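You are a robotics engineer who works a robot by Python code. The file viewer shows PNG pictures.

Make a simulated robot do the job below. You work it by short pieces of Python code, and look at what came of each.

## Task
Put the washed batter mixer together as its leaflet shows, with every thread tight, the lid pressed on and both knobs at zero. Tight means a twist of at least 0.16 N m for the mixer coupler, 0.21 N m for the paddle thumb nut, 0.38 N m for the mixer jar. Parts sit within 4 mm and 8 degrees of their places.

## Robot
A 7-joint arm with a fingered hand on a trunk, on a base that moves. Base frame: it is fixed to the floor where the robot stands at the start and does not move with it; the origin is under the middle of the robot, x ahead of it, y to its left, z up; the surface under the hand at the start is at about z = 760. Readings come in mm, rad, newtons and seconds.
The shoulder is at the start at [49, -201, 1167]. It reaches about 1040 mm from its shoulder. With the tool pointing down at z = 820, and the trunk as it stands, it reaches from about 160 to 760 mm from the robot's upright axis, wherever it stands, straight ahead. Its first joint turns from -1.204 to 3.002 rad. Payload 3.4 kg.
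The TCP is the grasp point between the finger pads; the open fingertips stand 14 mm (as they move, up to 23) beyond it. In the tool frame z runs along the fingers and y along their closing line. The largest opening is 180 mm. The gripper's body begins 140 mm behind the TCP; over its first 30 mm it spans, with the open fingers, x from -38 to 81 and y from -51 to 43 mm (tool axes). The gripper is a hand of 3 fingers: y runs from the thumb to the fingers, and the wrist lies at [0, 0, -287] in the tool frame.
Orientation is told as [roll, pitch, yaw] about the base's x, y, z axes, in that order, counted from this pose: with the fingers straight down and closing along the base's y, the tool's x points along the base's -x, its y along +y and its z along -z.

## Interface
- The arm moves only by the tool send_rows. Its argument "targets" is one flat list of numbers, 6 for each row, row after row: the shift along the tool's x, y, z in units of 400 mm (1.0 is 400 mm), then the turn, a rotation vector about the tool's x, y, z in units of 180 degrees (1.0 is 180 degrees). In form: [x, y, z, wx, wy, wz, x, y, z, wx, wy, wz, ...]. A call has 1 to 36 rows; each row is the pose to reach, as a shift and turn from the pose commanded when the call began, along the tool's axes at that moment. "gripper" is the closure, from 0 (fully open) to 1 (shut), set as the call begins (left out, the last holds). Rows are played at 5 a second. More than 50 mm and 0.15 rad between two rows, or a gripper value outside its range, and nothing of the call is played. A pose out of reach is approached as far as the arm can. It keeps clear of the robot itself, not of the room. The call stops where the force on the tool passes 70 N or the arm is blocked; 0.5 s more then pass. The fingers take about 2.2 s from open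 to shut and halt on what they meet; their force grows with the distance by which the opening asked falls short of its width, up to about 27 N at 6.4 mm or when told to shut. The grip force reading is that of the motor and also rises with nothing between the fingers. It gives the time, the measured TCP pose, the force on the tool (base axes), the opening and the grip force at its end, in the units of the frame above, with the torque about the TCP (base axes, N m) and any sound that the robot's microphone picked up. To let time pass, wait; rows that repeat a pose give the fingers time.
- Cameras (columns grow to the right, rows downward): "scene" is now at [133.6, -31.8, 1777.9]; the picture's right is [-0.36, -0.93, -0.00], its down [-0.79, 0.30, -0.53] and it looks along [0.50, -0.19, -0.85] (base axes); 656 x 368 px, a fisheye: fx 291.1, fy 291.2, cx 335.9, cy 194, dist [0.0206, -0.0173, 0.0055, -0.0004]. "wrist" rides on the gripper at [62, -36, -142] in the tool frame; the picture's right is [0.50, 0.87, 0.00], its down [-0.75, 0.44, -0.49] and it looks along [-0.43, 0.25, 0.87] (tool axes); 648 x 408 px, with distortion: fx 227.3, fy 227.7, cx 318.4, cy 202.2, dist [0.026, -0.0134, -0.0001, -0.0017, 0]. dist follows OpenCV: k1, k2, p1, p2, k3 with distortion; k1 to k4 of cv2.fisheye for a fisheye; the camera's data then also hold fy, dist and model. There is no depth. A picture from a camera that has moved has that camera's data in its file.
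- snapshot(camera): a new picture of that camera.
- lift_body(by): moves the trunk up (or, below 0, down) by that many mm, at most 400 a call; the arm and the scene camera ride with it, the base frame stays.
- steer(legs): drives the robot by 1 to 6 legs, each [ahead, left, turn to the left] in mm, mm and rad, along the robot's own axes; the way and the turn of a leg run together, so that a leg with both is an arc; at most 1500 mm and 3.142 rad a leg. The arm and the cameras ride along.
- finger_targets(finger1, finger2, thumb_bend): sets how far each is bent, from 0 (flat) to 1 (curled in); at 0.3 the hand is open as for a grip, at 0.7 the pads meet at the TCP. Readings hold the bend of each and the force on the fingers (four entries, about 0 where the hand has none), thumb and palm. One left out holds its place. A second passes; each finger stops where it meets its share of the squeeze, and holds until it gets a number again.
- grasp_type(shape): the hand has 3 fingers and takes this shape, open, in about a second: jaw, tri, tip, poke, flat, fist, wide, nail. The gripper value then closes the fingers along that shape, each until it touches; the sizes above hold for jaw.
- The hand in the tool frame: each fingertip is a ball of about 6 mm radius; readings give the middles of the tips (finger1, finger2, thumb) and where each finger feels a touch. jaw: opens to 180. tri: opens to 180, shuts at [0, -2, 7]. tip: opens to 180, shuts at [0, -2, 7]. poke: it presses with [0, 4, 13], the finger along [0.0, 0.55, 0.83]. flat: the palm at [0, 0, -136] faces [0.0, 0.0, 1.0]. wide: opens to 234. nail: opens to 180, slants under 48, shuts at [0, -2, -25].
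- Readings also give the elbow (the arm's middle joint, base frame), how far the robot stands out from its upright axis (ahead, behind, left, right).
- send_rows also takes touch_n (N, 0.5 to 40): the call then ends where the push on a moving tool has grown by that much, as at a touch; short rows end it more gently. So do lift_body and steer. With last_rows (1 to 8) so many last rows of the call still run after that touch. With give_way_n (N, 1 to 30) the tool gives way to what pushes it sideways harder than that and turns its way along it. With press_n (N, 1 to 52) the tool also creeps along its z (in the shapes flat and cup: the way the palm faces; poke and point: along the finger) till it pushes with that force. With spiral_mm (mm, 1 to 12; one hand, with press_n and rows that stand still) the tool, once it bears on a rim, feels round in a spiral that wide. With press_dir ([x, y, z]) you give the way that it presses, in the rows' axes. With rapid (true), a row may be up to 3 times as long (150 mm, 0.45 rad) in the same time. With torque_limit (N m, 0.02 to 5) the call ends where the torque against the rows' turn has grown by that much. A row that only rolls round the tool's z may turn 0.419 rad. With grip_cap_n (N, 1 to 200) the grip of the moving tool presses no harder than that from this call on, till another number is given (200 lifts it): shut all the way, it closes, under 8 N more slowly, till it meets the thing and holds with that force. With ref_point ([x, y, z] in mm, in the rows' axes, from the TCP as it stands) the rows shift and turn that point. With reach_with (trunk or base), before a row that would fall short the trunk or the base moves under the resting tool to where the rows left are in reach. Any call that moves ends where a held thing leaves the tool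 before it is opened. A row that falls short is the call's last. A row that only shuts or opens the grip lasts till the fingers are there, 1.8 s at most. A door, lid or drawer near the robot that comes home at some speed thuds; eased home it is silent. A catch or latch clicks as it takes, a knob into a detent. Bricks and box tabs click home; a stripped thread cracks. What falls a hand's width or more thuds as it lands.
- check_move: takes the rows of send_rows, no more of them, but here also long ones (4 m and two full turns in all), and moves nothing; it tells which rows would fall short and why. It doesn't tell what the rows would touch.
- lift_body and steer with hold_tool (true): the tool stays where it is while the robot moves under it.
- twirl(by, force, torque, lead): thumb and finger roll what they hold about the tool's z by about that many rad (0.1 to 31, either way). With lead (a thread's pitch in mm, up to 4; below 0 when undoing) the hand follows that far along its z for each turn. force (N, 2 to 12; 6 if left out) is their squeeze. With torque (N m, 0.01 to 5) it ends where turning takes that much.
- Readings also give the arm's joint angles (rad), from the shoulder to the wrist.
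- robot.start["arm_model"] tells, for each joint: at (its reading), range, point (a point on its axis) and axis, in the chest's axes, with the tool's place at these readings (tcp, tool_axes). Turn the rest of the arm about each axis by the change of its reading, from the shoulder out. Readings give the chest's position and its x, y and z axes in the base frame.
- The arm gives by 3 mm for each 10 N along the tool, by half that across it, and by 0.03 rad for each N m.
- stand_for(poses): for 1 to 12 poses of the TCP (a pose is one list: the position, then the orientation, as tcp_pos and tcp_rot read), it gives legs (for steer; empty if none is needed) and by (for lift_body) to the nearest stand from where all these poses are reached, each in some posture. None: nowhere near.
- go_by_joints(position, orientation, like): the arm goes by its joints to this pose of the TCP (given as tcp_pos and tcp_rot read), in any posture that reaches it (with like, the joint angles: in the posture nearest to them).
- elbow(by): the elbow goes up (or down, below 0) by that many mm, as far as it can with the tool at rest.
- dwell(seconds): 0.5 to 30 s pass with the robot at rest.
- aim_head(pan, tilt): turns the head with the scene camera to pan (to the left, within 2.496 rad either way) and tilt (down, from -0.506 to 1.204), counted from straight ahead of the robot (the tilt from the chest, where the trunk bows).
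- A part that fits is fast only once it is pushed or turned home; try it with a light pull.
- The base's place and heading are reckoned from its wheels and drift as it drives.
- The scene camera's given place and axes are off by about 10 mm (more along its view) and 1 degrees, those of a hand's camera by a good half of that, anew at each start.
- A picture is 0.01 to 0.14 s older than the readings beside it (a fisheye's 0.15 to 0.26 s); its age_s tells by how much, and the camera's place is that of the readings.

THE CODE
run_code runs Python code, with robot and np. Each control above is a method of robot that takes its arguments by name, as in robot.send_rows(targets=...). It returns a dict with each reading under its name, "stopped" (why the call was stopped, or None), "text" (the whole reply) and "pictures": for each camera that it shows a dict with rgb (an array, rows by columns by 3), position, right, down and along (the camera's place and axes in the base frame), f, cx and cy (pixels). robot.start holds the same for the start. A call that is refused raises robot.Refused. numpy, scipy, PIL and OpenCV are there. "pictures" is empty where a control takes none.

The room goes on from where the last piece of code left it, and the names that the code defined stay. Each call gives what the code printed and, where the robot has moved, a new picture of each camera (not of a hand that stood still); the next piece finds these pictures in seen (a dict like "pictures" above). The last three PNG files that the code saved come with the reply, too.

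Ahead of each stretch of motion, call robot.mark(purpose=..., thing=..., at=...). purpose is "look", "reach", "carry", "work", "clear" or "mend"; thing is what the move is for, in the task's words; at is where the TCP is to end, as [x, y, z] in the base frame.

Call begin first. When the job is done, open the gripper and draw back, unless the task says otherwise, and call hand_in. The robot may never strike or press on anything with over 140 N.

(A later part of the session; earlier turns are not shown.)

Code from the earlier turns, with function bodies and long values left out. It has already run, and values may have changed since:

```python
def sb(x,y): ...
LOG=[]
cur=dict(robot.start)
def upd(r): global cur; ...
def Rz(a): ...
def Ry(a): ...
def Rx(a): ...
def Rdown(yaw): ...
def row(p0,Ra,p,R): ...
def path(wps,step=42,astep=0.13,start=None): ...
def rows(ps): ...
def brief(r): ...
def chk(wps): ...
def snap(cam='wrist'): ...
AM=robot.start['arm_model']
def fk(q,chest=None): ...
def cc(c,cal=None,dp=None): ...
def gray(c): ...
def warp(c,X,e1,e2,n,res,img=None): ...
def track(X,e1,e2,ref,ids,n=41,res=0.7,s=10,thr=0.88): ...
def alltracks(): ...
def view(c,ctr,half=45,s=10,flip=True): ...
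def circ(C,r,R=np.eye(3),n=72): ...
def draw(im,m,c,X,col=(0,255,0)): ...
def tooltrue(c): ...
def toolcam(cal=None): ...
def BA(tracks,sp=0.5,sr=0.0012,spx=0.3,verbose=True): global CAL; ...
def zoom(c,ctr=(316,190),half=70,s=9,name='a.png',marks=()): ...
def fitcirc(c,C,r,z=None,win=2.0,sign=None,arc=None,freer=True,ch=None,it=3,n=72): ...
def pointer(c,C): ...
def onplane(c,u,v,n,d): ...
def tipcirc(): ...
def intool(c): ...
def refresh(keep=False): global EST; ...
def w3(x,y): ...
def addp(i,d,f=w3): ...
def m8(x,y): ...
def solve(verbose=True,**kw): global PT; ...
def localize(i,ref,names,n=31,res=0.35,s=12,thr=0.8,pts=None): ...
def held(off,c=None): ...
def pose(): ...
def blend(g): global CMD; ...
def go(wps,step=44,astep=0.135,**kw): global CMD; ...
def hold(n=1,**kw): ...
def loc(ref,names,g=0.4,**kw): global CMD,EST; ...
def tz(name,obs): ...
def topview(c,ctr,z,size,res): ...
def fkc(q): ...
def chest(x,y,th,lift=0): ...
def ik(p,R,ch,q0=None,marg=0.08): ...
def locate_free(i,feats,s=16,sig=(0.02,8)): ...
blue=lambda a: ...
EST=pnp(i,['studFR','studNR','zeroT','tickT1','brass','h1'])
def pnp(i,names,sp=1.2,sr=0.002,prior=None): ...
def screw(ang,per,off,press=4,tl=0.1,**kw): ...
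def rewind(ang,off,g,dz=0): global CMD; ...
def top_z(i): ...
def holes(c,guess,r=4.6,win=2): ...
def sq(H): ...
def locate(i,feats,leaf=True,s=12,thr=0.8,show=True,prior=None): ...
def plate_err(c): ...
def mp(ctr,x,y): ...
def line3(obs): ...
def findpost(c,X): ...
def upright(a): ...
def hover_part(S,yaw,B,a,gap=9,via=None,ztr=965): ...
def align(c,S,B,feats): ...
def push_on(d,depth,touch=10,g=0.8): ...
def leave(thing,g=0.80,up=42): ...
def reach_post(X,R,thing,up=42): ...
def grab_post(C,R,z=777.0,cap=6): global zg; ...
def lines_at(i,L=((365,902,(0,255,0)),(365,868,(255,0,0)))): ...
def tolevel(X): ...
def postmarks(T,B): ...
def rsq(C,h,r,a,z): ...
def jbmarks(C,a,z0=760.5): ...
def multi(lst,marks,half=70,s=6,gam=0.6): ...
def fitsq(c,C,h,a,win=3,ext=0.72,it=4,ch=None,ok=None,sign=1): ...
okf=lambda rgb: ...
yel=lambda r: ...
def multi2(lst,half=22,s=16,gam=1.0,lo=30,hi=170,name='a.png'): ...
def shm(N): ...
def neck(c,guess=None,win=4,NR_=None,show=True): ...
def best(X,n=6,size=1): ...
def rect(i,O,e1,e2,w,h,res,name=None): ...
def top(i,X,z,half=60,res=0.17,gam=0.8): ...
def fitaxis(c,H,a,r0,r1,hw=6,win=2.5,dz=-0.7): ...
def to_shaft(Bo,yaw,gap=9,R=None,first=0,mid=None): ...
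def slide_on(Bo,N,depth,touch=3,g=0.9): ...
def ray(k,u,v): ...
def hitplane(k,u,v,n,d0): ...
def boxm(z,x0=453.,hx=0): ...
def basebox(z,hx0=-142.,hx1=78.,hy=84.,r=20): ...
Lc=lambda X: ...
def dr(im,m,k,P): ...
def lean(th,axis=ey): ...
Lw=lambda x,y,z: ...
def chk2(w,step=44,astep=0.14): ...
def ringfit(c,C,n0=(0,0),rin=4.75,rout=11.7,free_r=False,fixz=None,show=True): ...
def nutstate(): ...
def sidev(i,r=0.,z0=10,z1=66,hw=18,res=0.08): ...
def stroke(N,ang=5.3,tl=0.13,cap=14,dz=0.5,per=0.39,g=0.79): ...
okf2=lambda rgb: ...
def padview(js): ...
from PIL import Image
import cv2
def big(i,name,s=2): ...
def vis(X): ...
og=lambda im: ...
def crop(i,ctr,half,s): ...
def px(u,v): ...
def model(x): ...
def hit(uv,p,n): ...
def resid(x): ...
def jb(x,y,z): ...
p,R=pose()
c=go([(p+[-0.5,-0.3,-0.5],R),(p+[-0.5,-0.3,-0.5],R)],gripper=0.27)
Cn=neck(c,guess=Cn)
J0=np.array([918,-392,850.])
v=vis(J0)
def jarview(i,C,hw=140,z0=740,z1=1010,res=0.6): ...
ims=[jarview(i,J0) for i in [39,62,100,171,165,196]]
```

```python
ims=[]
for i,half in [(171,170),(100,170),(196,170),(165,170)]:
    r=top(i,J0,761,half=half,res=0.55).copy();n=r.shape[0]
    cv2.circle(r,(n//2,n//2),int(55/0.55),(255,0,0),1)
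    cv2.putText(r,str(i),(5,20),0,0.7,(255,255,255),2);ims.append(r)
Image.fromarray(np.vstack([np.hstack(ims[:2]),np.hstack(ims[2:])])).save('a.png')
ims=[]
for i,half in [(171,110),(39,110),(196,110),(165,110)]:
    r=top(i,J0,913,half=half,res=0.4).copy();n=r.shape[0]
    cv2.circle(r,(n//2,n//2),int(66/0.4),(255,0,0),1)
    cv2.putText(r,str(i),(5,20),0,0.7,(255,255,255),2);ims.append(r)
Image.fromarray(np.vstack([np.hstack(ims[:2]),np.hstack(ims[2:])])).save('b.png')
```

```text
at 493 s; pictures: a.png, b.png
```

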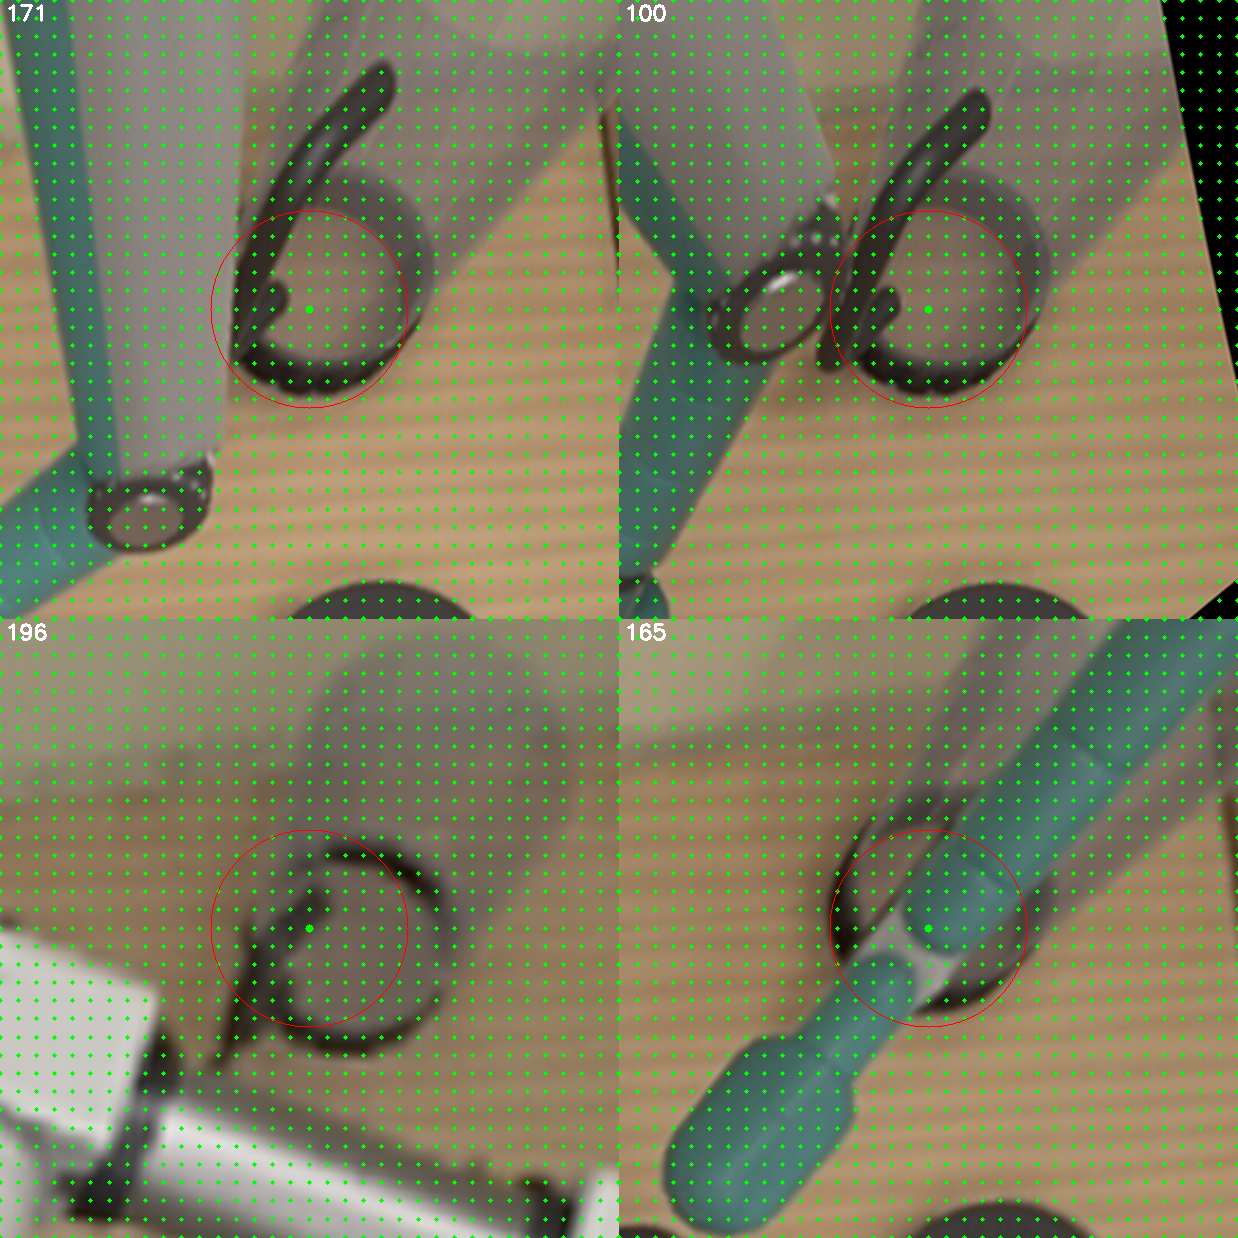

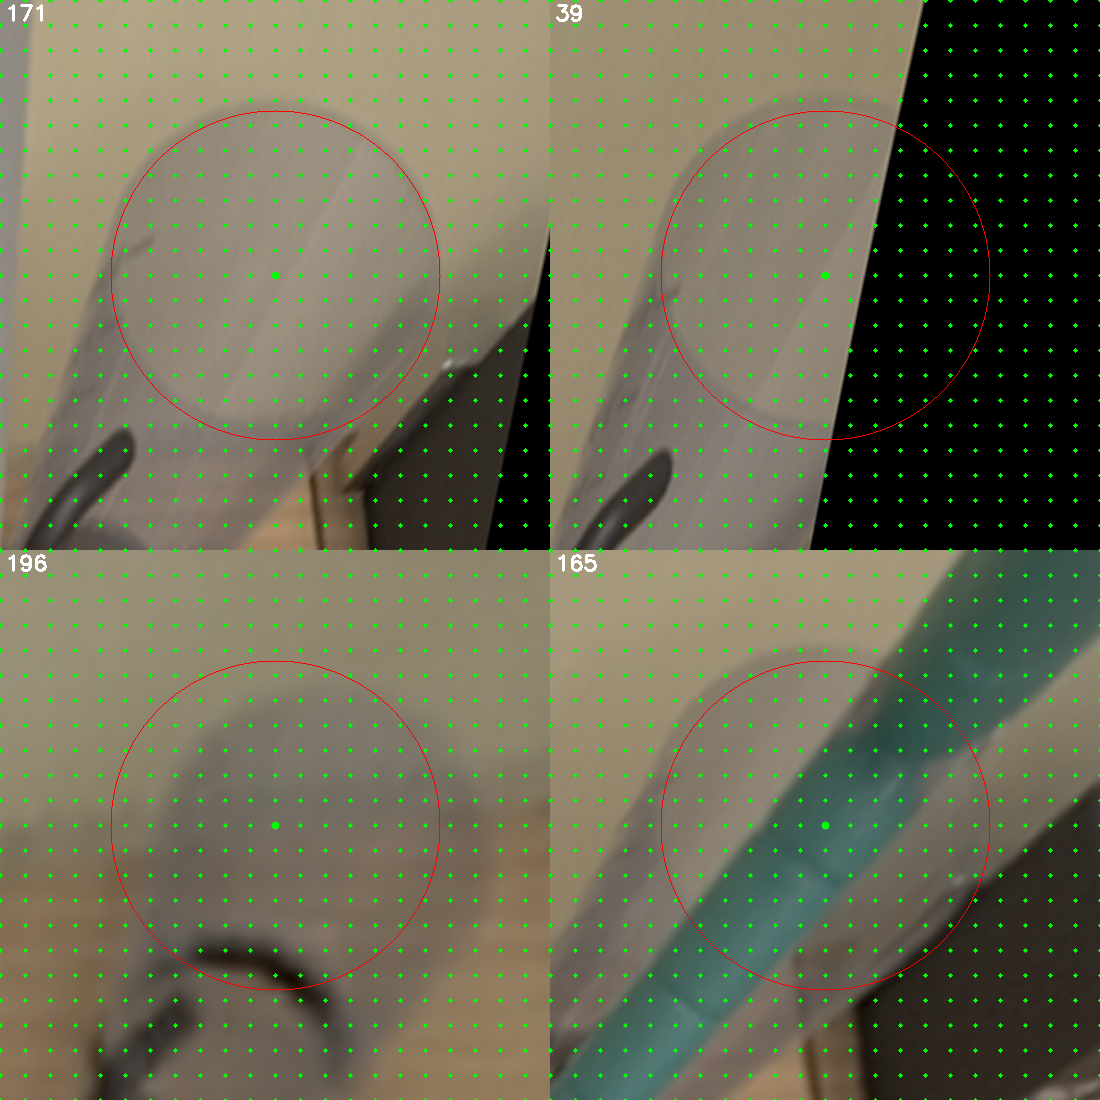

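```python
p,R=pose()
Y=lambda d:Rdown(np.radians(d))
w=[(p+[0,0,25],R,15),(p+[0,0,85],Y(115)),(np.array([660,-190,1050.]),Y(150)),(np.array([780,-290,1040.]),Y(205)),(np.array([890,-370,1005.]),Y(255)),(np.array([921,-391,965.]),Y(270))]
ps=path(w,44,0.135);print(len(ps))
print(chk2(w)['text'])
CHs=chest(134.4,-28,0.279,210)
q=np.array(cur['joint angles'])
for P_,R_ in ps[::3]+[ps[-1],(np.array([923,-391,895.]),Y(270)),(np.array([900,-380,1050.]),Y(270)),(np.array([780,-280,1160.]),Y(285)),(np.array([604,-134,1165.]),Y(300)),(np.array([604,-134,1085.]),Y(300))]:
    q,e,el=ik(P_,R_,CHs,q0=q);print(np.round(P_),np.round(q,2),np.round(e,2),np.round(el))
```

```text
27
would fall short: row 25, 26 (row 25: joint 7 at its end (1 is at the shoulder); short by 10.0 mm and 0.052 rad; another posture of the arm reaches the last pose; with reach_with the robot looks for a place from which the rows are in reach)
would fall short: row 25, 26 (row 25: joint 7 at its end (1 is at the shoulder); short by 10.0 mm and 0.052 rad; another posture of the arm reaches the last pose; with reach_with the robot looks for a place from which the rows are in reach)
fingertips at the last pose, as now bent (base frame): [[956.0, -330.0, 958.0], [956.0, -454.0, 958.0], [848.0, -392.0, 958.0]]
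[ 603. -133.  964.] [ 0.8   1.02 -0.86  2.03 -1.97  1.69  0.98] 0.0 [ 478. -466. 1221.]
[ 603. -133. 1016.] [ 0.88  1.02 -0.82  2.06 -1.89  1.79  0.8 ] 0.0 [ 489. -465. 1237.]
[ 626. -156. 1042.] [ 0.91  1.07 -0.77  2.01 -1.83  1.81  0.38] 0.0 [ 486. -475. 1253.]
[ 660. -190. 1050.] [ 0.91  1.12 -0.74  1.92 -1.82  1.8  -0.13] 0.0 [ 478. -489. 1266.]
[ 705. -228. 1046.] [ 0.92  1.13 -0.72  1.77 -1.83  1.77 -0.65] 0.0 [ 475. -493. 1271.]
[ 750. -265. 1042.] [ 0.94  1.13 -0.71  1.59 -1.86  1.76 -1.18] 0.0 [ 479. -490. 1273.]
[ 796. -301. 1035.] [ 0.98  1.09 -0.71  1.39 -1.91  1.74 -1.71] 0.0 [ 490. -479. 1272.]
[ 843. -336. 1020.] [ 1.05  1.02 -0.72  1.15 -1.98  1.71 -2.26] 0.0 [ 510. -459. 1269.]
[ 890. -370. 1005.] [ 1.15  0.92 -0.73  0.85 -2.07  1.66 -2.83] 0.0 [ 537. -427. 1274.]
[ 921. -391.  965.] [ 1.22  0.81 -0.74  0.53 -2.15  1.55 -3.26] 0.0 [ 564. -387. 1278.]
[ 923. -391.  895.] [ 1.21  0.7  -0.72  0.29 -2.18  1.39 -3.37] 0.0 [ 577. -352. 1264.]
[ 900. -380. 1050.] [ 1.25  0.92 -0.74  0.8  -2.1   1.73 -3.13] 0.0 [ 547. -423. 1297.]
[ 780. -280. 1160.] [ 1.31  1.12 -0.87  1.46 -1.78  1.93 -2.88] 0.0 [ 508. -479. 1329.]
[ 604. -134. 1165.] [ 1.35  1.05 -0.98  2.05 -1.56  1.93 -2.43] 0.0 [ 526. -459. 1328.]
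[ 604. -134. 1085.] [ 1.21  1.09 -1.04  2.08 -1.69  1.78 -2.47] 0.0 [ 509. -471. 1303.]
at 493 s; pictures: scene, wrist
```

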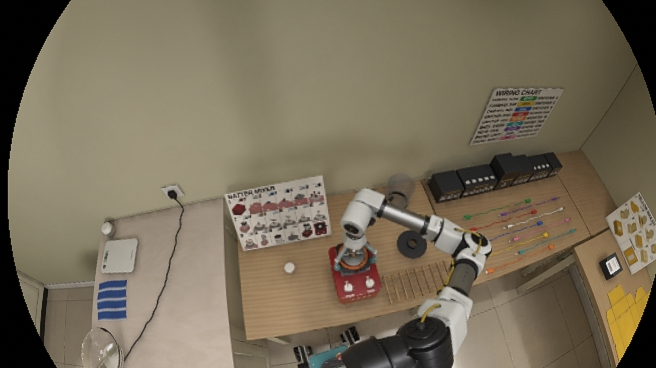

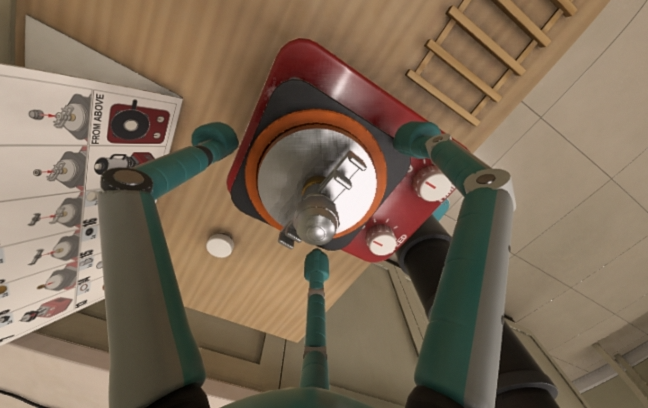

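```python
p,R=pose()
w=[(p+[0,0,25],R,15),(p+[0,0,85],Y(105)),(np.array([660,-190,1050.]),Y(125)),(np.array([780,-290,1040.]),Y(155)),(np.array([885,-368,1005.]),Y(180)),(np.array([919,-391,962.]),Y(185))]
print(len(path(w,44,0.135)))
print(chk2(w+[(np.array([923,-391,890.]),Y(185))])['text'])
```

```text
17
would fall short: row 17, 18, 19 (row 17: joint 4 at its end (1 is at the shoulder); short by 4.0 mm and 0.0 rad; the last pose is in reach with the trunk moved by -50.0 mm; with reach_with the robot looks for a place from which the rows are in reach)
would fall short: row 17, 18, 19 (row 17: joint 4 at its end (1 is at the shoulder); short by 4.0 mm and 0.0 rad; the last pose is in reach with the trunk moved by -50.0 mm; with reach_with the robot looks for a place from which the rows are in reach)
fingertips at the last pose, as now bent (base frame): [[987.0, -423.0, 883.0], [864.0, -433.0, 883.0], [916.0, -320.0, 883.0]]
at 493 s; pictures: scene, wrist
```

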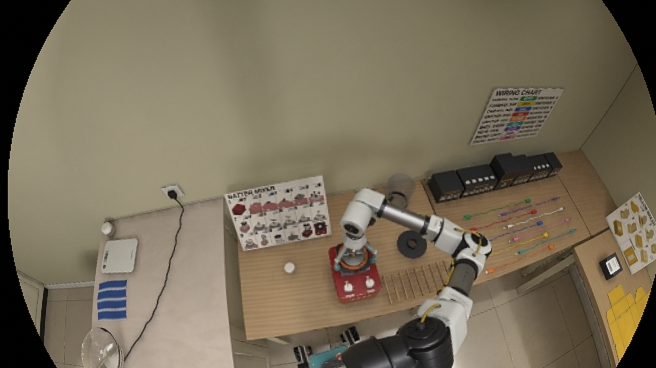

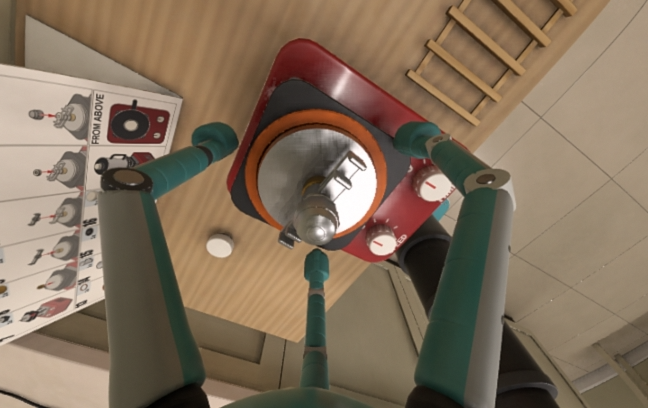

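```python
p,R=pose()
c=go([(p+[0,0,25],R,15),(p+[0,0,88],Y(105)),(np.array([640,-170,1052.]),Y(120))],gripper=0.15)
robot.mark(purpose='reach',thing='jar',at=[923,-391,895])
r=upd(robot.steer(legs=[[45,-25,0]])); brief(r); print(r['robot x, y, heading'])
c=refresh(); blend(1.0)
w=[(np.array([780,-290,1040.]),Y(155)),(np.array([885,-368,1005.]),Y(180)),(np.array([917,-391,962.]),Y(185))]
print(chk2(w+[(np.array([923,-391,885.]),Y(185))])['text'])
```

```text
stopped: None | t=495.2 tcp_pos=[640.7, -171.6, 1052.5] tcp_rot=[-0.005, -0.003, 2.096] force=[0.2, -0.3, -0.5] wrist_torque=[-0.02, 0.0, -0.03] finger_gap=151.5 finger_force=0.2 finger forces=[0.0, 0.0, 0.1, 0.1, 0.1, 0.0] joint angles=[0.878, 1.056, -0.855, 1.892, -1.855, 1.747, 0.445]
   > joints allow a turn about the tool's z of: [2.618, -3.491]
pic 212 tool [ 640.9  -170.84 1053.49] [-0.0055, -0.0046, 2.0958]
   err [ 0.9  -0.84  1.49]
stopped: None | t=496.8 tcp_pos=[690.2, -183.6, 1051.2] tcp_rot=[-0.003, -0.001, 2.094] force=[0.7, 0.6, -0.8] wrist_torque=[-0.05, 0.04, 0.02] finger_gap=151.5 finger_force=0.0 finger forces=[0.0, 0.0, 0.1, 0.0, 0.0, 0.0] joint angles=[0.878, 1.052, -0.857, 1.892, -1.859, 1.751, 0.449]
[189.5, -37.0, 0.28]
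pic 213 tool [ 692.61 -183.63 1053.11] [-0.002, 0.0004, 2.0932]
every row is in reach
every row is in reach
fingertips at the last pose, as now bent (base frame): [[997.0, -425.0, 877.0], [853.0, -438.0, 877.0], [914.0, -308.0, 877.0]]
at 497 s; pictures: scene, wrist
```

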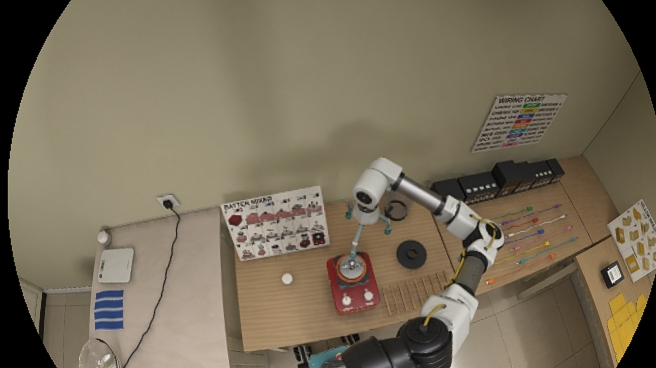

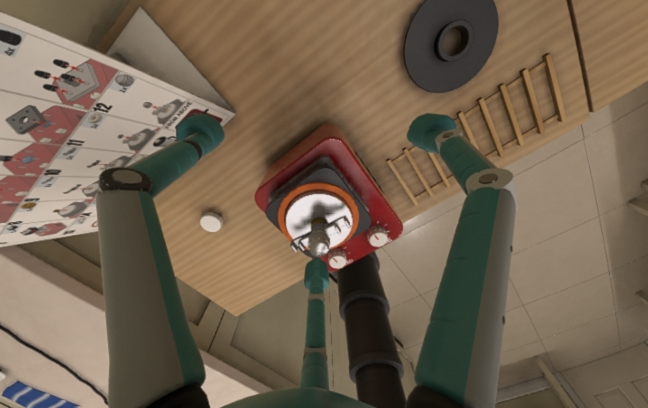

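```python
Cn2=neck(LOG[212],guess=Cn); Cn3=neck(LOG[213],guess=Cn)
for i,N in ((210,Cn),(212,Cn2),(213,Cn3)):
    for z in (-9.5,):
        C,r,e=fitcirc(LOG[i],N+[0,0,z],57,win=3,sign=-1,ch=og); k=cc(LOG[i])
        print(i,'gasket rel neck',C-N,r,e,'cam rel',k['position']-N)
c=LOG[213]
zoom(c,(320,205),70,8,marks=[circ(Cn3,45.8),circ(Cn3+[0,0,-9.5],57),rsq(Cn3,60,18,np.radians(7.3),Cn3[2]-15.6)])
zoom(c,(320,205),70,8,name='b.png')
```

```text
neck [ 603.36 -134.55  951.4 ] n 75 res 0.10440853524116878
neck [ 604.09 -134.39  948.65] n 29 res 0.0951932938592697
210 gasket rel neck [ 0.64  0.91 -9.5 ] 57.23301680221644 0.15713385814874792 cam rel [ 45.73 -62.69 159.57]
212 gasket rel neck [ 0.5   0.82 -9.5 ] 57.472181236662585 0.16739469800585027 cam rel [103.79 -79.08 260.75]
213 gasket rel neck [ 0.43  0.43 -9.5 ] 58.149886281258674 0.2869181777266131 cam rel [154.76 -91.25 263.34]
at 497 s; pictures: a.png, b.png
```

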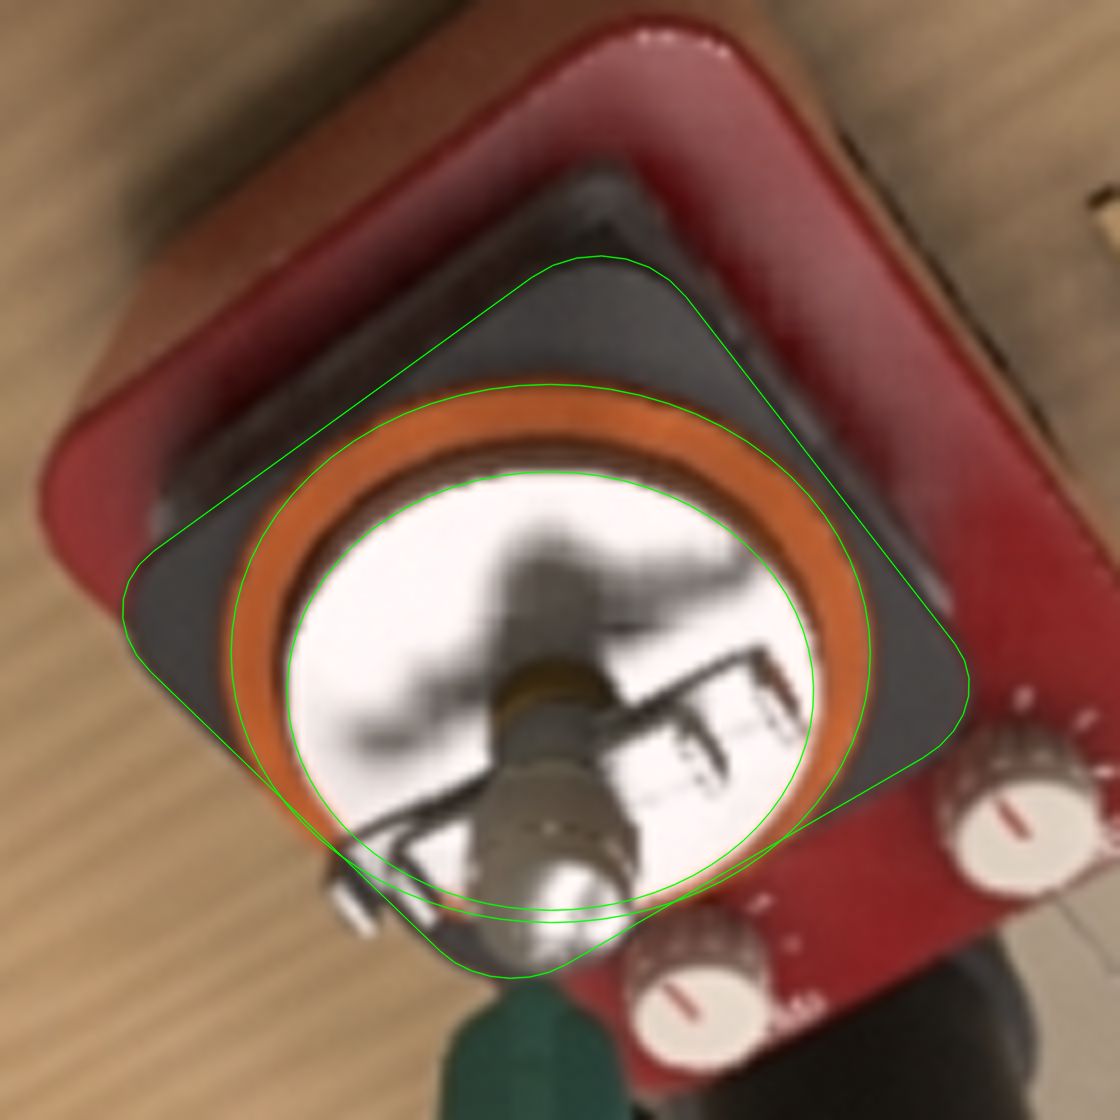

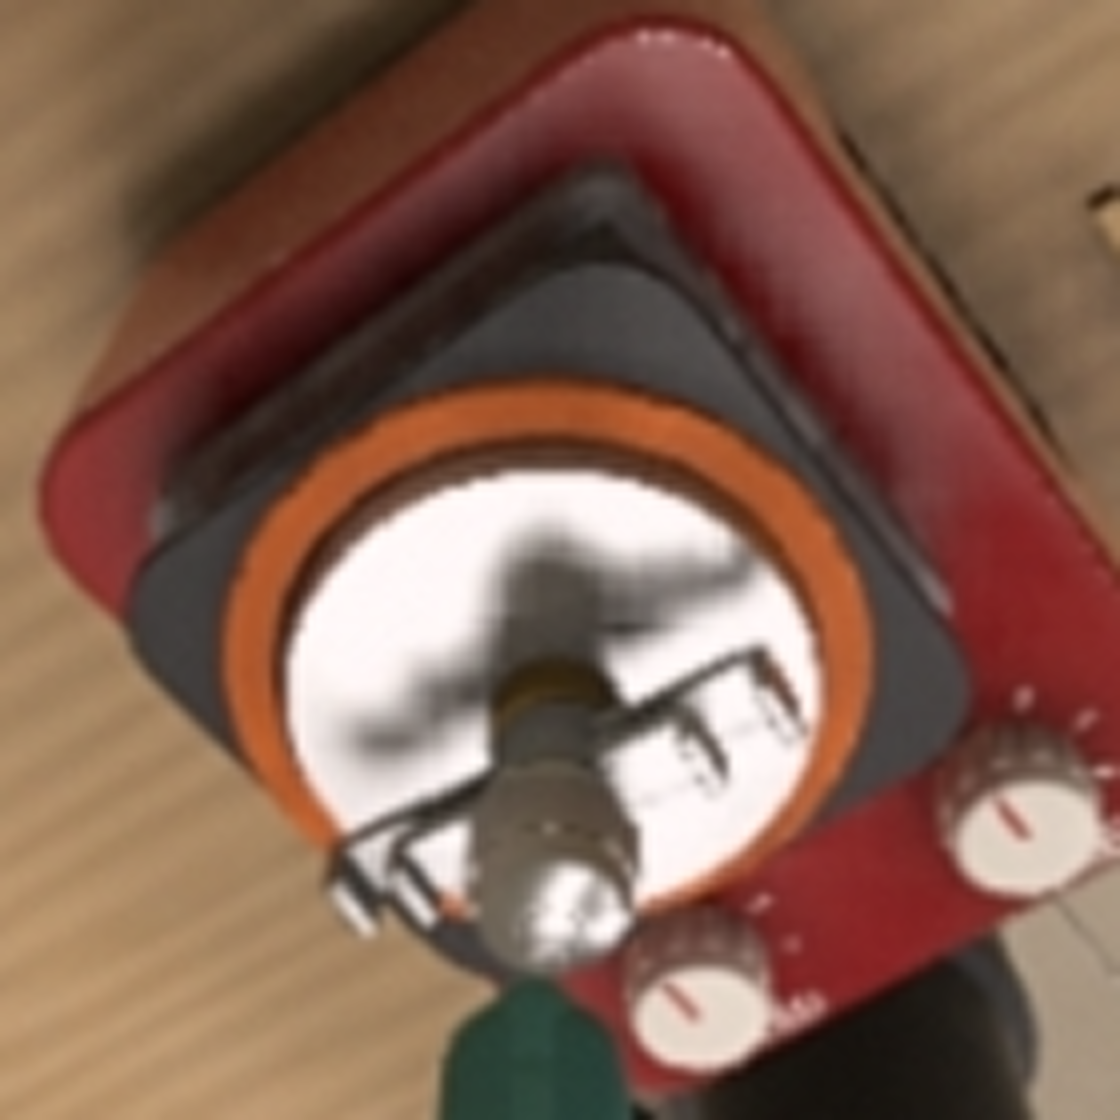

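```python
w=[(np.array([780,-290,1040.]),Y(155)),(np.array([885,-368,1005.]),Y(180)),(np.array([917,-391,962.]),Y(185))]
c=go(w,gripper=0.16)
big(len(LOG)-1,'a.png')
```

```text
stopped: None | t=500.3 tcp_pos=[917.5, -390.1, 960.3] tcp_rot=[0.0, -0.003, -3.057] force=[0.2, -0.5, -0.3] wrist_torque=[0.03, 0.02, -0.02] finger_gap=149.8 finger_force=0.1 finger forces=[0.1, 0.0, 0.0, 0.0, 0.0, 0.1] joint angles=[1.047, 0.906, -0.927, 0.764, -1.948, 1.489, -1.606]
   > joints allow a turn about the tool's z of: [4.712, -1.396]
pic 214 tool [ 917.28 -389.7   960.3 ] [-0.0011, -0.0039, -3.0571]
   err [ 0.28  1.3  -1.7 ]
at 500 s; pictures: scene, wrist, a.png
```

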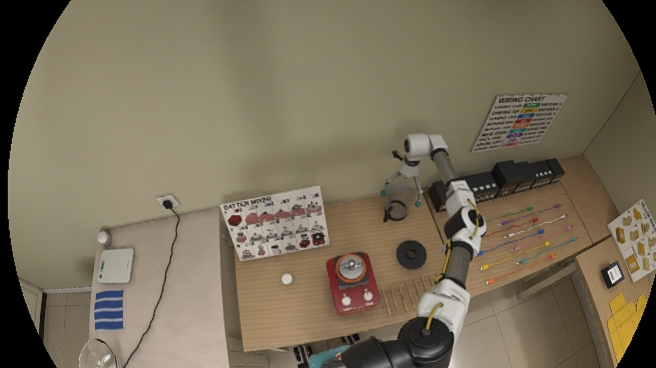

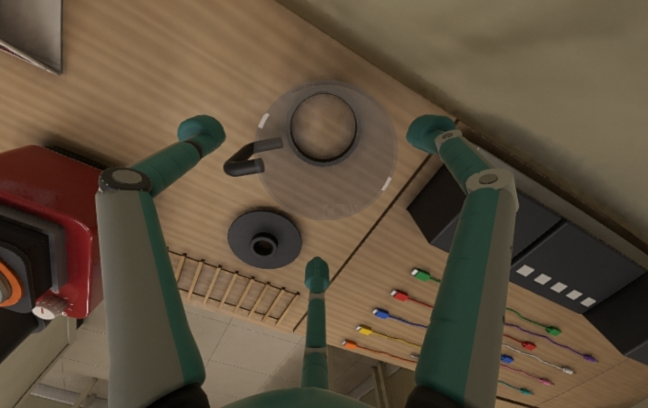

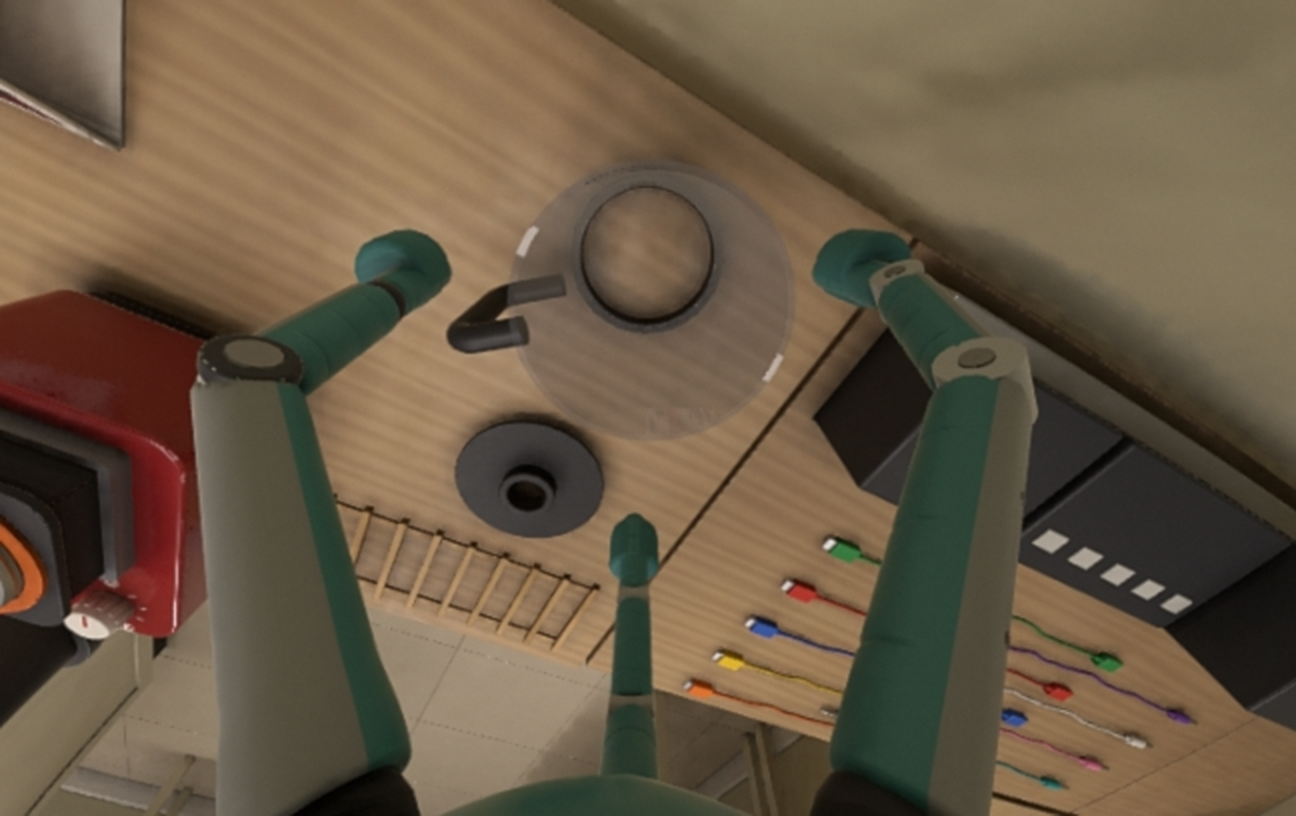

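```python
c=LOG[214]
J1=np.array([923,-394,913.])
a=top(214,J1,913,half=125,res=0.36).copy();b=top(214,J1,761,half=125,res=0.36).copy()
n=a.shape[0]
cv2.circle(a,(n//2,n//2),int(65.5/0.36),(255,0,0),1);cv2.circle(b,(n//2,n//2),int(47/0.36),(255,0,0),1)
Image.fromarray(np.hstack([a,b])).save('a.png')
bl=lambda im: im[...,0]-im[...,2]
print('rim',fitcirc(c,J1,65.5,win=6,sign=1,ch=bl))
print('collar inner bottom',fitcirc(c,[923,-394,761],47,win=5,sign=-1))
print(cc(c)['position'])
zoom(c,(322,150),85,7,name='b.png')
```

```text
rim (array([ 928.57, -392.29,  913.  ]), np.float64(66.890044442056), np.float64(0.2697889790001791))
collar inner bottom (array([ 927.33, -392.98,  761.  ]), np.float64(47.88306805444611), np.float64(0.2656672176652629))
[ 984.07 -347.33 1118.86]
at 500 s; pictures: a.png, b.png
```

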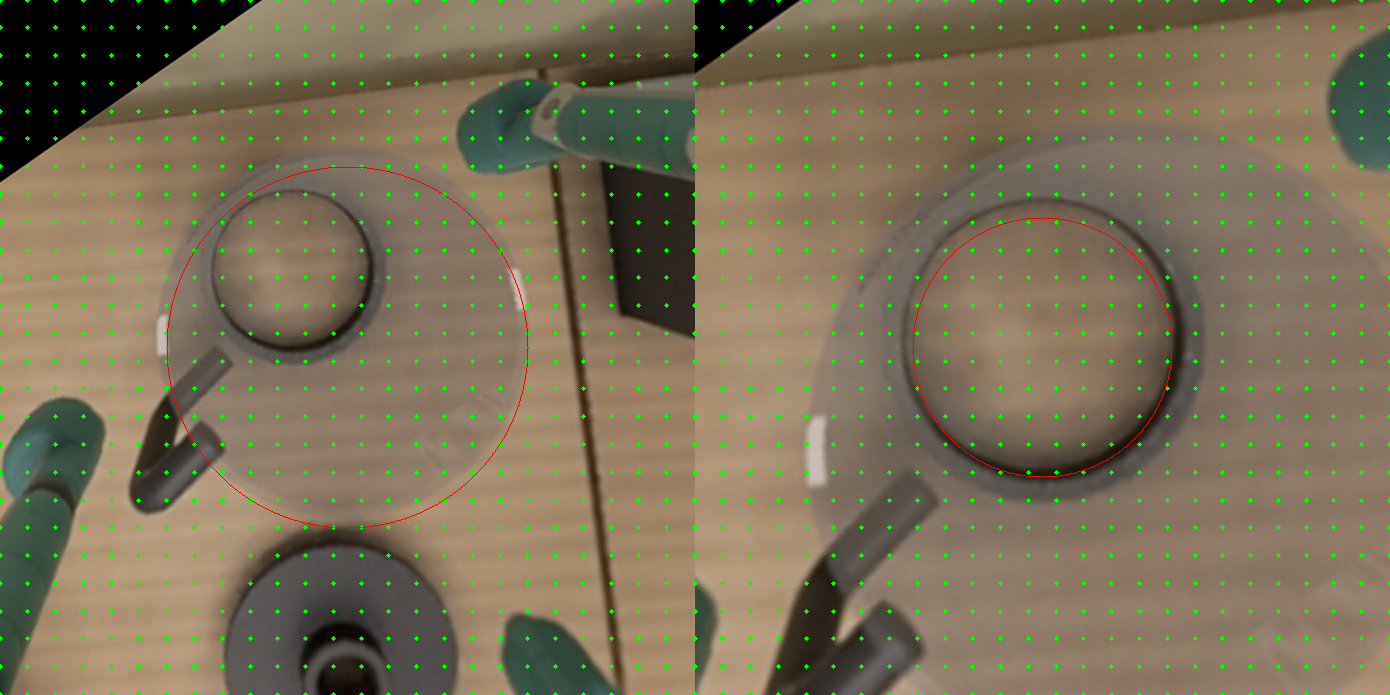

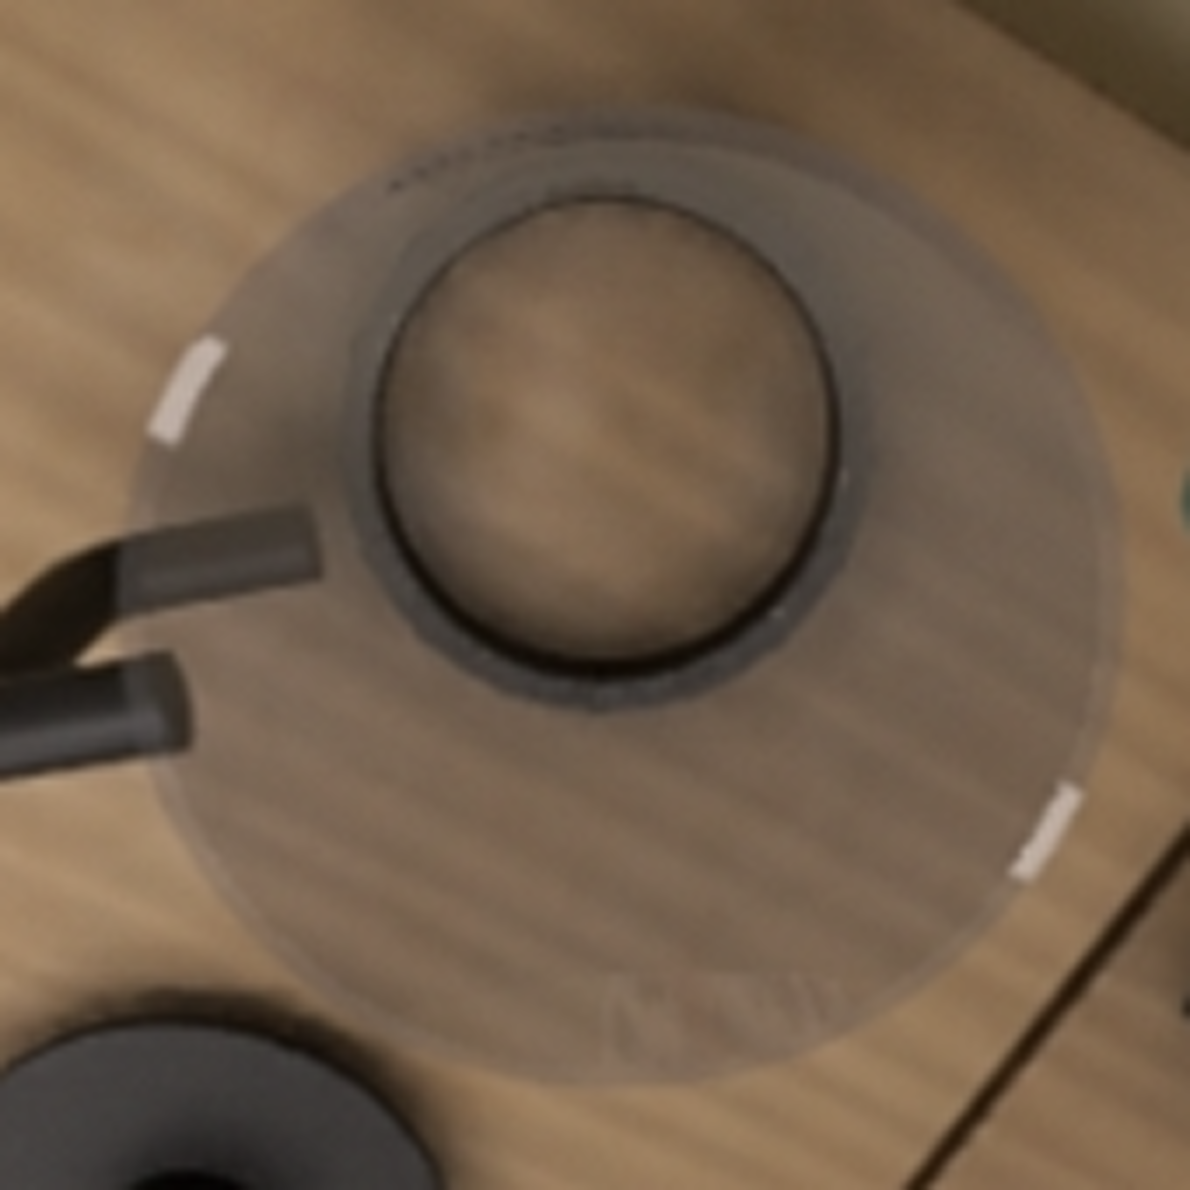

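```python
p,R=pose()
d=np.array([928.0,-392.6,0])-EST[0]; d[2]=0
t1=p+d+[0,0,-22]; t2=p+d; t2[2]=p[2]+899-EST[0][2]
c=go([(t1,Y(185),22),(t2,Y(185),14)])
print('rim',fitcirc(c,[928.5,-392.3,913],66.9,win=4,sign=1,ch=bl))
print('collar inner bottom',fitcirc(c,[927.3,-393,761],47.9,win=4,sign=-1))
```

```text
stopped: None | t=501.9 tcp_pos=[926.7, -393.8, 898.0] tcp_rot=[-0.001, -0.001, -3.056] force=[0.4, -0.9, -0.1] wrist_torque=[-0.01, -0.01, 0.0] finger_gap=149.8 finger_force=0.0 finger forces=[0.0, 0.0, 0.0, 0.0, 0.0, 0.0] joint angles=[1.023, 0.805, -0.932, 0.552, -1.958, 1.365, -1.71]
   > joints allow a turn about the tool's z of: [4.712, -1.222]
pic 215 tool [ 927.21 -392.61  898.92] [-0.0004, -0.0005, -3.0561]
   err [-0.61  0.83 -1.19]
rim (array([ 928.88, -391.82,  913.  ]), np.float64(66.83288216438267), np.float64(0.21311380502237104))
collar inner bottom (array([ 927.06, -392.82,  761.  ]), np.float64(47.893966441127944), np.float64(0.35046757646969634))
at 502 s; pictures: scene, wrist
```

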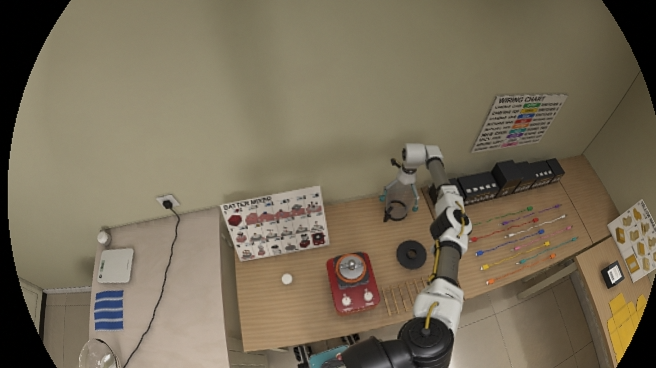

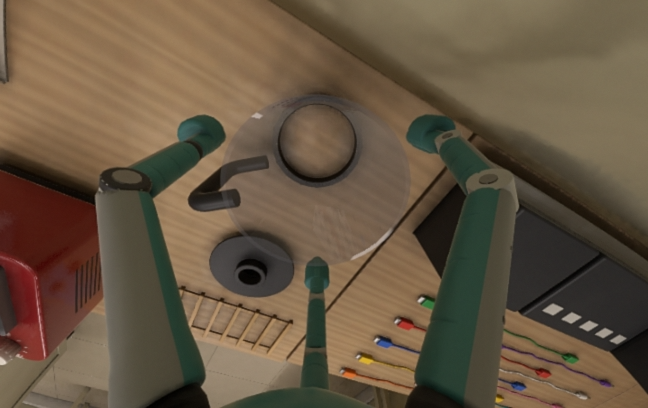

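```python
c=hold(2,gripper=0.45,grip_cap_n=20)
print(cur['touch'],cur['fingertips'])
ct=intool(c)
JR0=fitcirc(ct,[0,0,14],66.85,win=4,sign=1,ch=bl);JB0=fitcirc(ct,[0,0,-138],47.9,win=4,sign=-1);print(JR0,JB0)
```

```text
stopped: None | t=503.9 tcp_pos=[926.5, -396.2, 899.1] tcp_rot=[0.001, 0.001, -3.056] force=[0.1, 0.4, 0.1] wrist_torque=[0.02, -0.04, 0.02] finger_gap=121.7 finger_force=19.8 finger forces=[18.5, 19.5, 0.1, 0.0, 20.8, 0.1] joint angles=[1.021, 0.808, -0.934, 0.56, -1.957, 1.365, -1.707]
   > mean force: [-0.15, 0.22, -0.05]
   > touch: [[57.3, 33.9, 7.1], [-57.5, 33.3, 7.5], [-0.6, -64.2, 1.4]]
   > joints allow a turn about the tool's z of: [4.712, -1.222]
pic 216 tool [ 927.15 -394.44  899.11] [0.0007, 0.0003, -3.0583]
[[57.3, 33.9, 7.1], [-57.5, 33.3, 7.5], [-0.6, -64.2, 1.4]] [[59.8, 34.7, 6.9], [-58.7, 35.2, 7.3], [0.2, -67.1, 6.5]]
(array([-0.99,  1.73, 14.  ]), np.float64(67.00865436903771), np.float64(0.30795491354194576)) (array([   0.3,    1.9, -138. ]), np.float64(47.91046162111769), np.float64(0.34330884548700513))
at 504 s; pictures: scene, wrist
```

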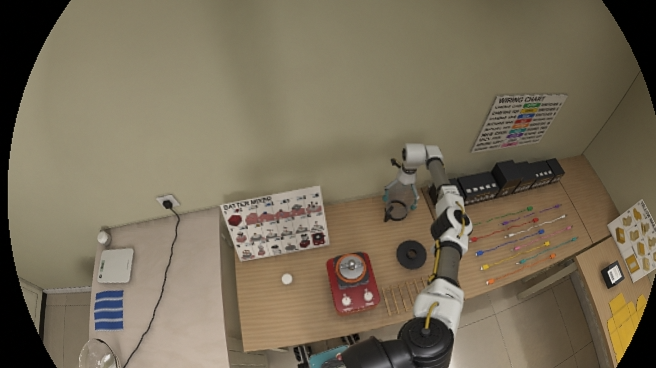

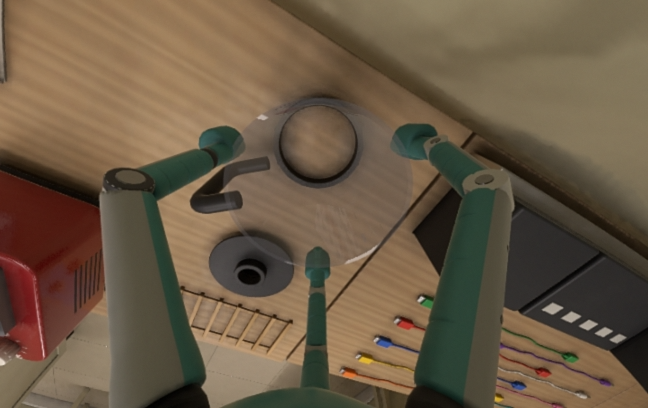

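```python
p,R=pose()
Cn=np.array([603.6,-134.4,950.8])
w=[(p+[0,0,18],R,9),(p+[-6,2,70],R,30),(np.array([880,-360,1050.]),Y(205)),(np.array([810,-300,1130.]),Y(235)),(np.array([720,-225,1170.]),Y(268)),(np.array([630,-155,1174.]),Y(300)),(Cn+[2,-2,215],Y(310)),(Cn+[0,0,200],Y(312),20),(Cn+[0,0,182],Y(312),12)]
print(len(path(w,40,0.125)))
print(chk2(w+[(Cn+[0,0,125],Y(312))])['text'])
CHs=chest(189.5,-37,0.28,210)
q=np.array(cur['joint angles'])
for P_,R_ in path(w,40,0.125)[::3]+[(Cn+[0,0,130],Y(312))]:
    q,e,el=ik(P_,R_,CHs,q0=q);print(np.round(P_),np.round(q,2),np.round(e,2),np.round(el))
print([a['range'] for a in AM['joints']] if isinstance(AM,dict) and 'joints' in AM else AM)
```

```text
27
every row is in reach
every row is in reach
fingertips at the last pose, as now bent (base frame): [[587.0, -67.0, 1068.0], [667.0, -155.0, 1068.0], [552.0, -180.0, 1068.0]]
[ 928. -393.  909.] [ 1.06  0.95 -0.91  0.8  -1.92  1.44 -1.62] 0.0 [ 579. -444. 1253.]
[ 922. -391.  970.] [ 1.11  1.02 -0.9   0.93 -1.91  1.55 -1.56] 0.0 [ 572. -463. 1276.]
[ 880. -360. 1050.] [ 1.15  1.13 -0.88  1.23 -1.84  1.69 -1.72] 0.0 [ 551. -494. 1302.]
[ 838. -324. 1098.] [ 1.17  1.18 -0.87  1.44 -1.78  1.79 -1.87] 0.0 [ 539. -507. 1316.]
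[ 792. -285. 1138.] [ 1.21  1.21 -0.85  1.63 -1.72  1.87 -2.02] 0.0 [ 535. -512. 1325.]
[ 738. -240. 1162.] [ 1.23  1.2  -0.84  1.82 -1.64  1.93 -2.16] 0.0 [ 539. -510. 1328.]
[ 684. -197. 1172.] [ 1.3   1.18 -0.91  1.99 -1.56  1.93 -2.28] 0.0 [ 548. -503. 1335.]
[ 630. -155. 1174.] [ 1.36  1.11 -0.96  2.14 -1.5   1.93 -2.38] 0.0 [ 568. -483. 1335.]
[ 604. -134. 1151.] [ 1.32  1.06 -0.99  2.22 -1.53  1.9  -2.48] 0.0 [ 577. -471. 1323.]
[ 604. -134. 1081.] [ 1.2   1.1  -1.06  2.24 -1.68  1.77 -2.52] 0.0 [ 562. -482. 1301.]
{'at': [1.94709, 0.29252, -1.29172, 1.64043, -1.26449, 1.89979, 3.00755], 'range': [[-1.15192, 2.96706], [-0.40143, 2.56563], [-2.56563, 2.56563], [0.03491, 2.51327], [-2.86234, 2.86234], [-2.00713, 2.00713], [-3.00197, 3.00197]], 'point': [[15.7, -123.3, 0.6], [15.7, -198.2, 0.8], [118.3, -231.4, 41.8], [362.8, -279.3, 149.1], [402.2, -179.7, 198.9], [359.3, 56.0, 272.1], [364.9, 55.8, 217.4]], 'axis': [[-0.0002, -1.0, 0.0024], [0.3708, -0.0023, -0.9287], [0.8892, -0.2877, 0.3557], [-0.4303, -0.2617, 0.8639], [0.0932, 0.9391, 0.3309], [-0.9858, 0.1336, -0.1015], [0.1019, -0.0037, -0.9948]], 'slides': [False, False, False, False, False, False, False], 'tcp': [388.6, 54.9, -13.6], 'tool_axes': [[-0.9948, -0.0001, -0.1019], [0.0003, 1.0, -0.0037], [0.1019, -0.0037, -0.9948]]}
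at 504 s; pictures: scene, wrist
```

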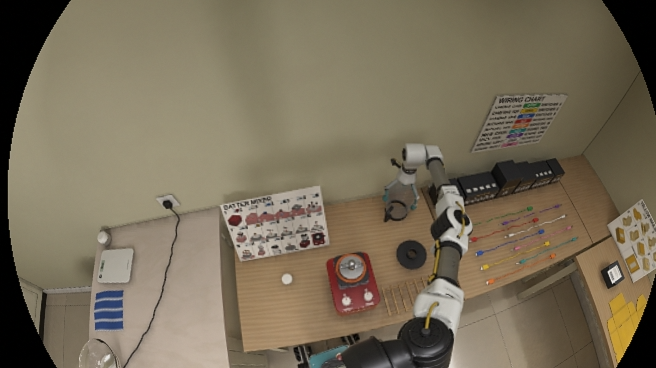

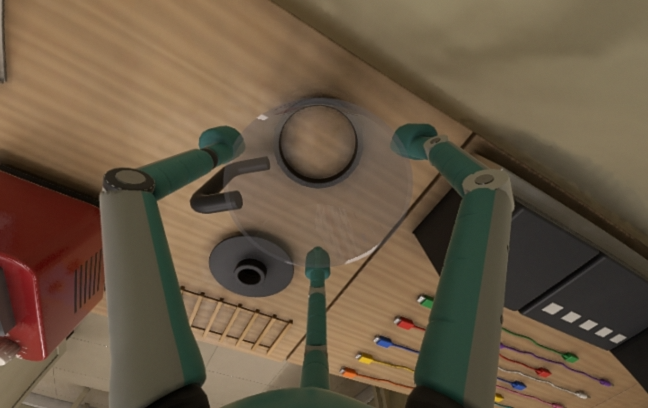

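```python
robot.mark(purpose='carry',thing='jar',at=[604,-134,1088])
w=[(p+[0,0,18],R,9),(p+[-6,2,70],R,30),(np.array([880,-360,1050.]),Y(207)),(np.array([810,-300,1130.]),Y(240)),(np.array([720,-225,1170.]),Y(277)),(np.array([630,-155,1174.]),Y(312)),(Cn+[2,-2,217],Y(323)),(Cn+[0,0,203],Y(325),20),(Cn+[0,0,186],Y(325),12)]
c=go(w,step=40,astep=0.125)
print(cur['touch'],cur['fingertips'])
ct=intool(c)
JR1=fitcirc(ct,[0,1,14],66.85,win=4,sign=1,ch=bl);print(JR1)
big(len(LOG)-1,'a.png')
```

```text
stopped: None | t=510.9 tcp_pos=[600.9, -136.8, 1135.0] tcp_rot=[0.001, 0.003, -0.613] force=[-0.5, 0.7, -2.4] wrist_torque=[0.05, -0.01, 0.02] finger_gap=120.9 finger_force=19.7 finger forces=[19.5, 21.4, 0.1, 0.1, 19.1, 0.0] joint angles=[1.225, 1.044, -1.096, 2.147, -1.625, 1.81, -2.765]
   > touch: [[56.8, 34.7, 6.6], [-57.3, 34.6, 6.8], [0.8, -63.2, 1.6]]
   > joints allow a turn about the tool's z of: [5.76, -0.175]
pic 217 tool [ 601.96 -134.31 1135.46] [-0.0002, 0.0037, -0.613]
   err [-1.64  0.09 -1.34]
[[56.8, 34.7, 6.6], [-57.3, 34.6, 6.8], [0.8, -63.2, 1.6]] [[60.1, 36.9, 7.0], [-59.1, 36.3, 7.0], [0.2, -65.3, 6.5]]
(array([-0.76,  2.7 , 14.  ]), np.float64(67.1114521936025), np.float64(0.2301025004664891))
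at 511 s; pictures: scene, wrist, a.png
```

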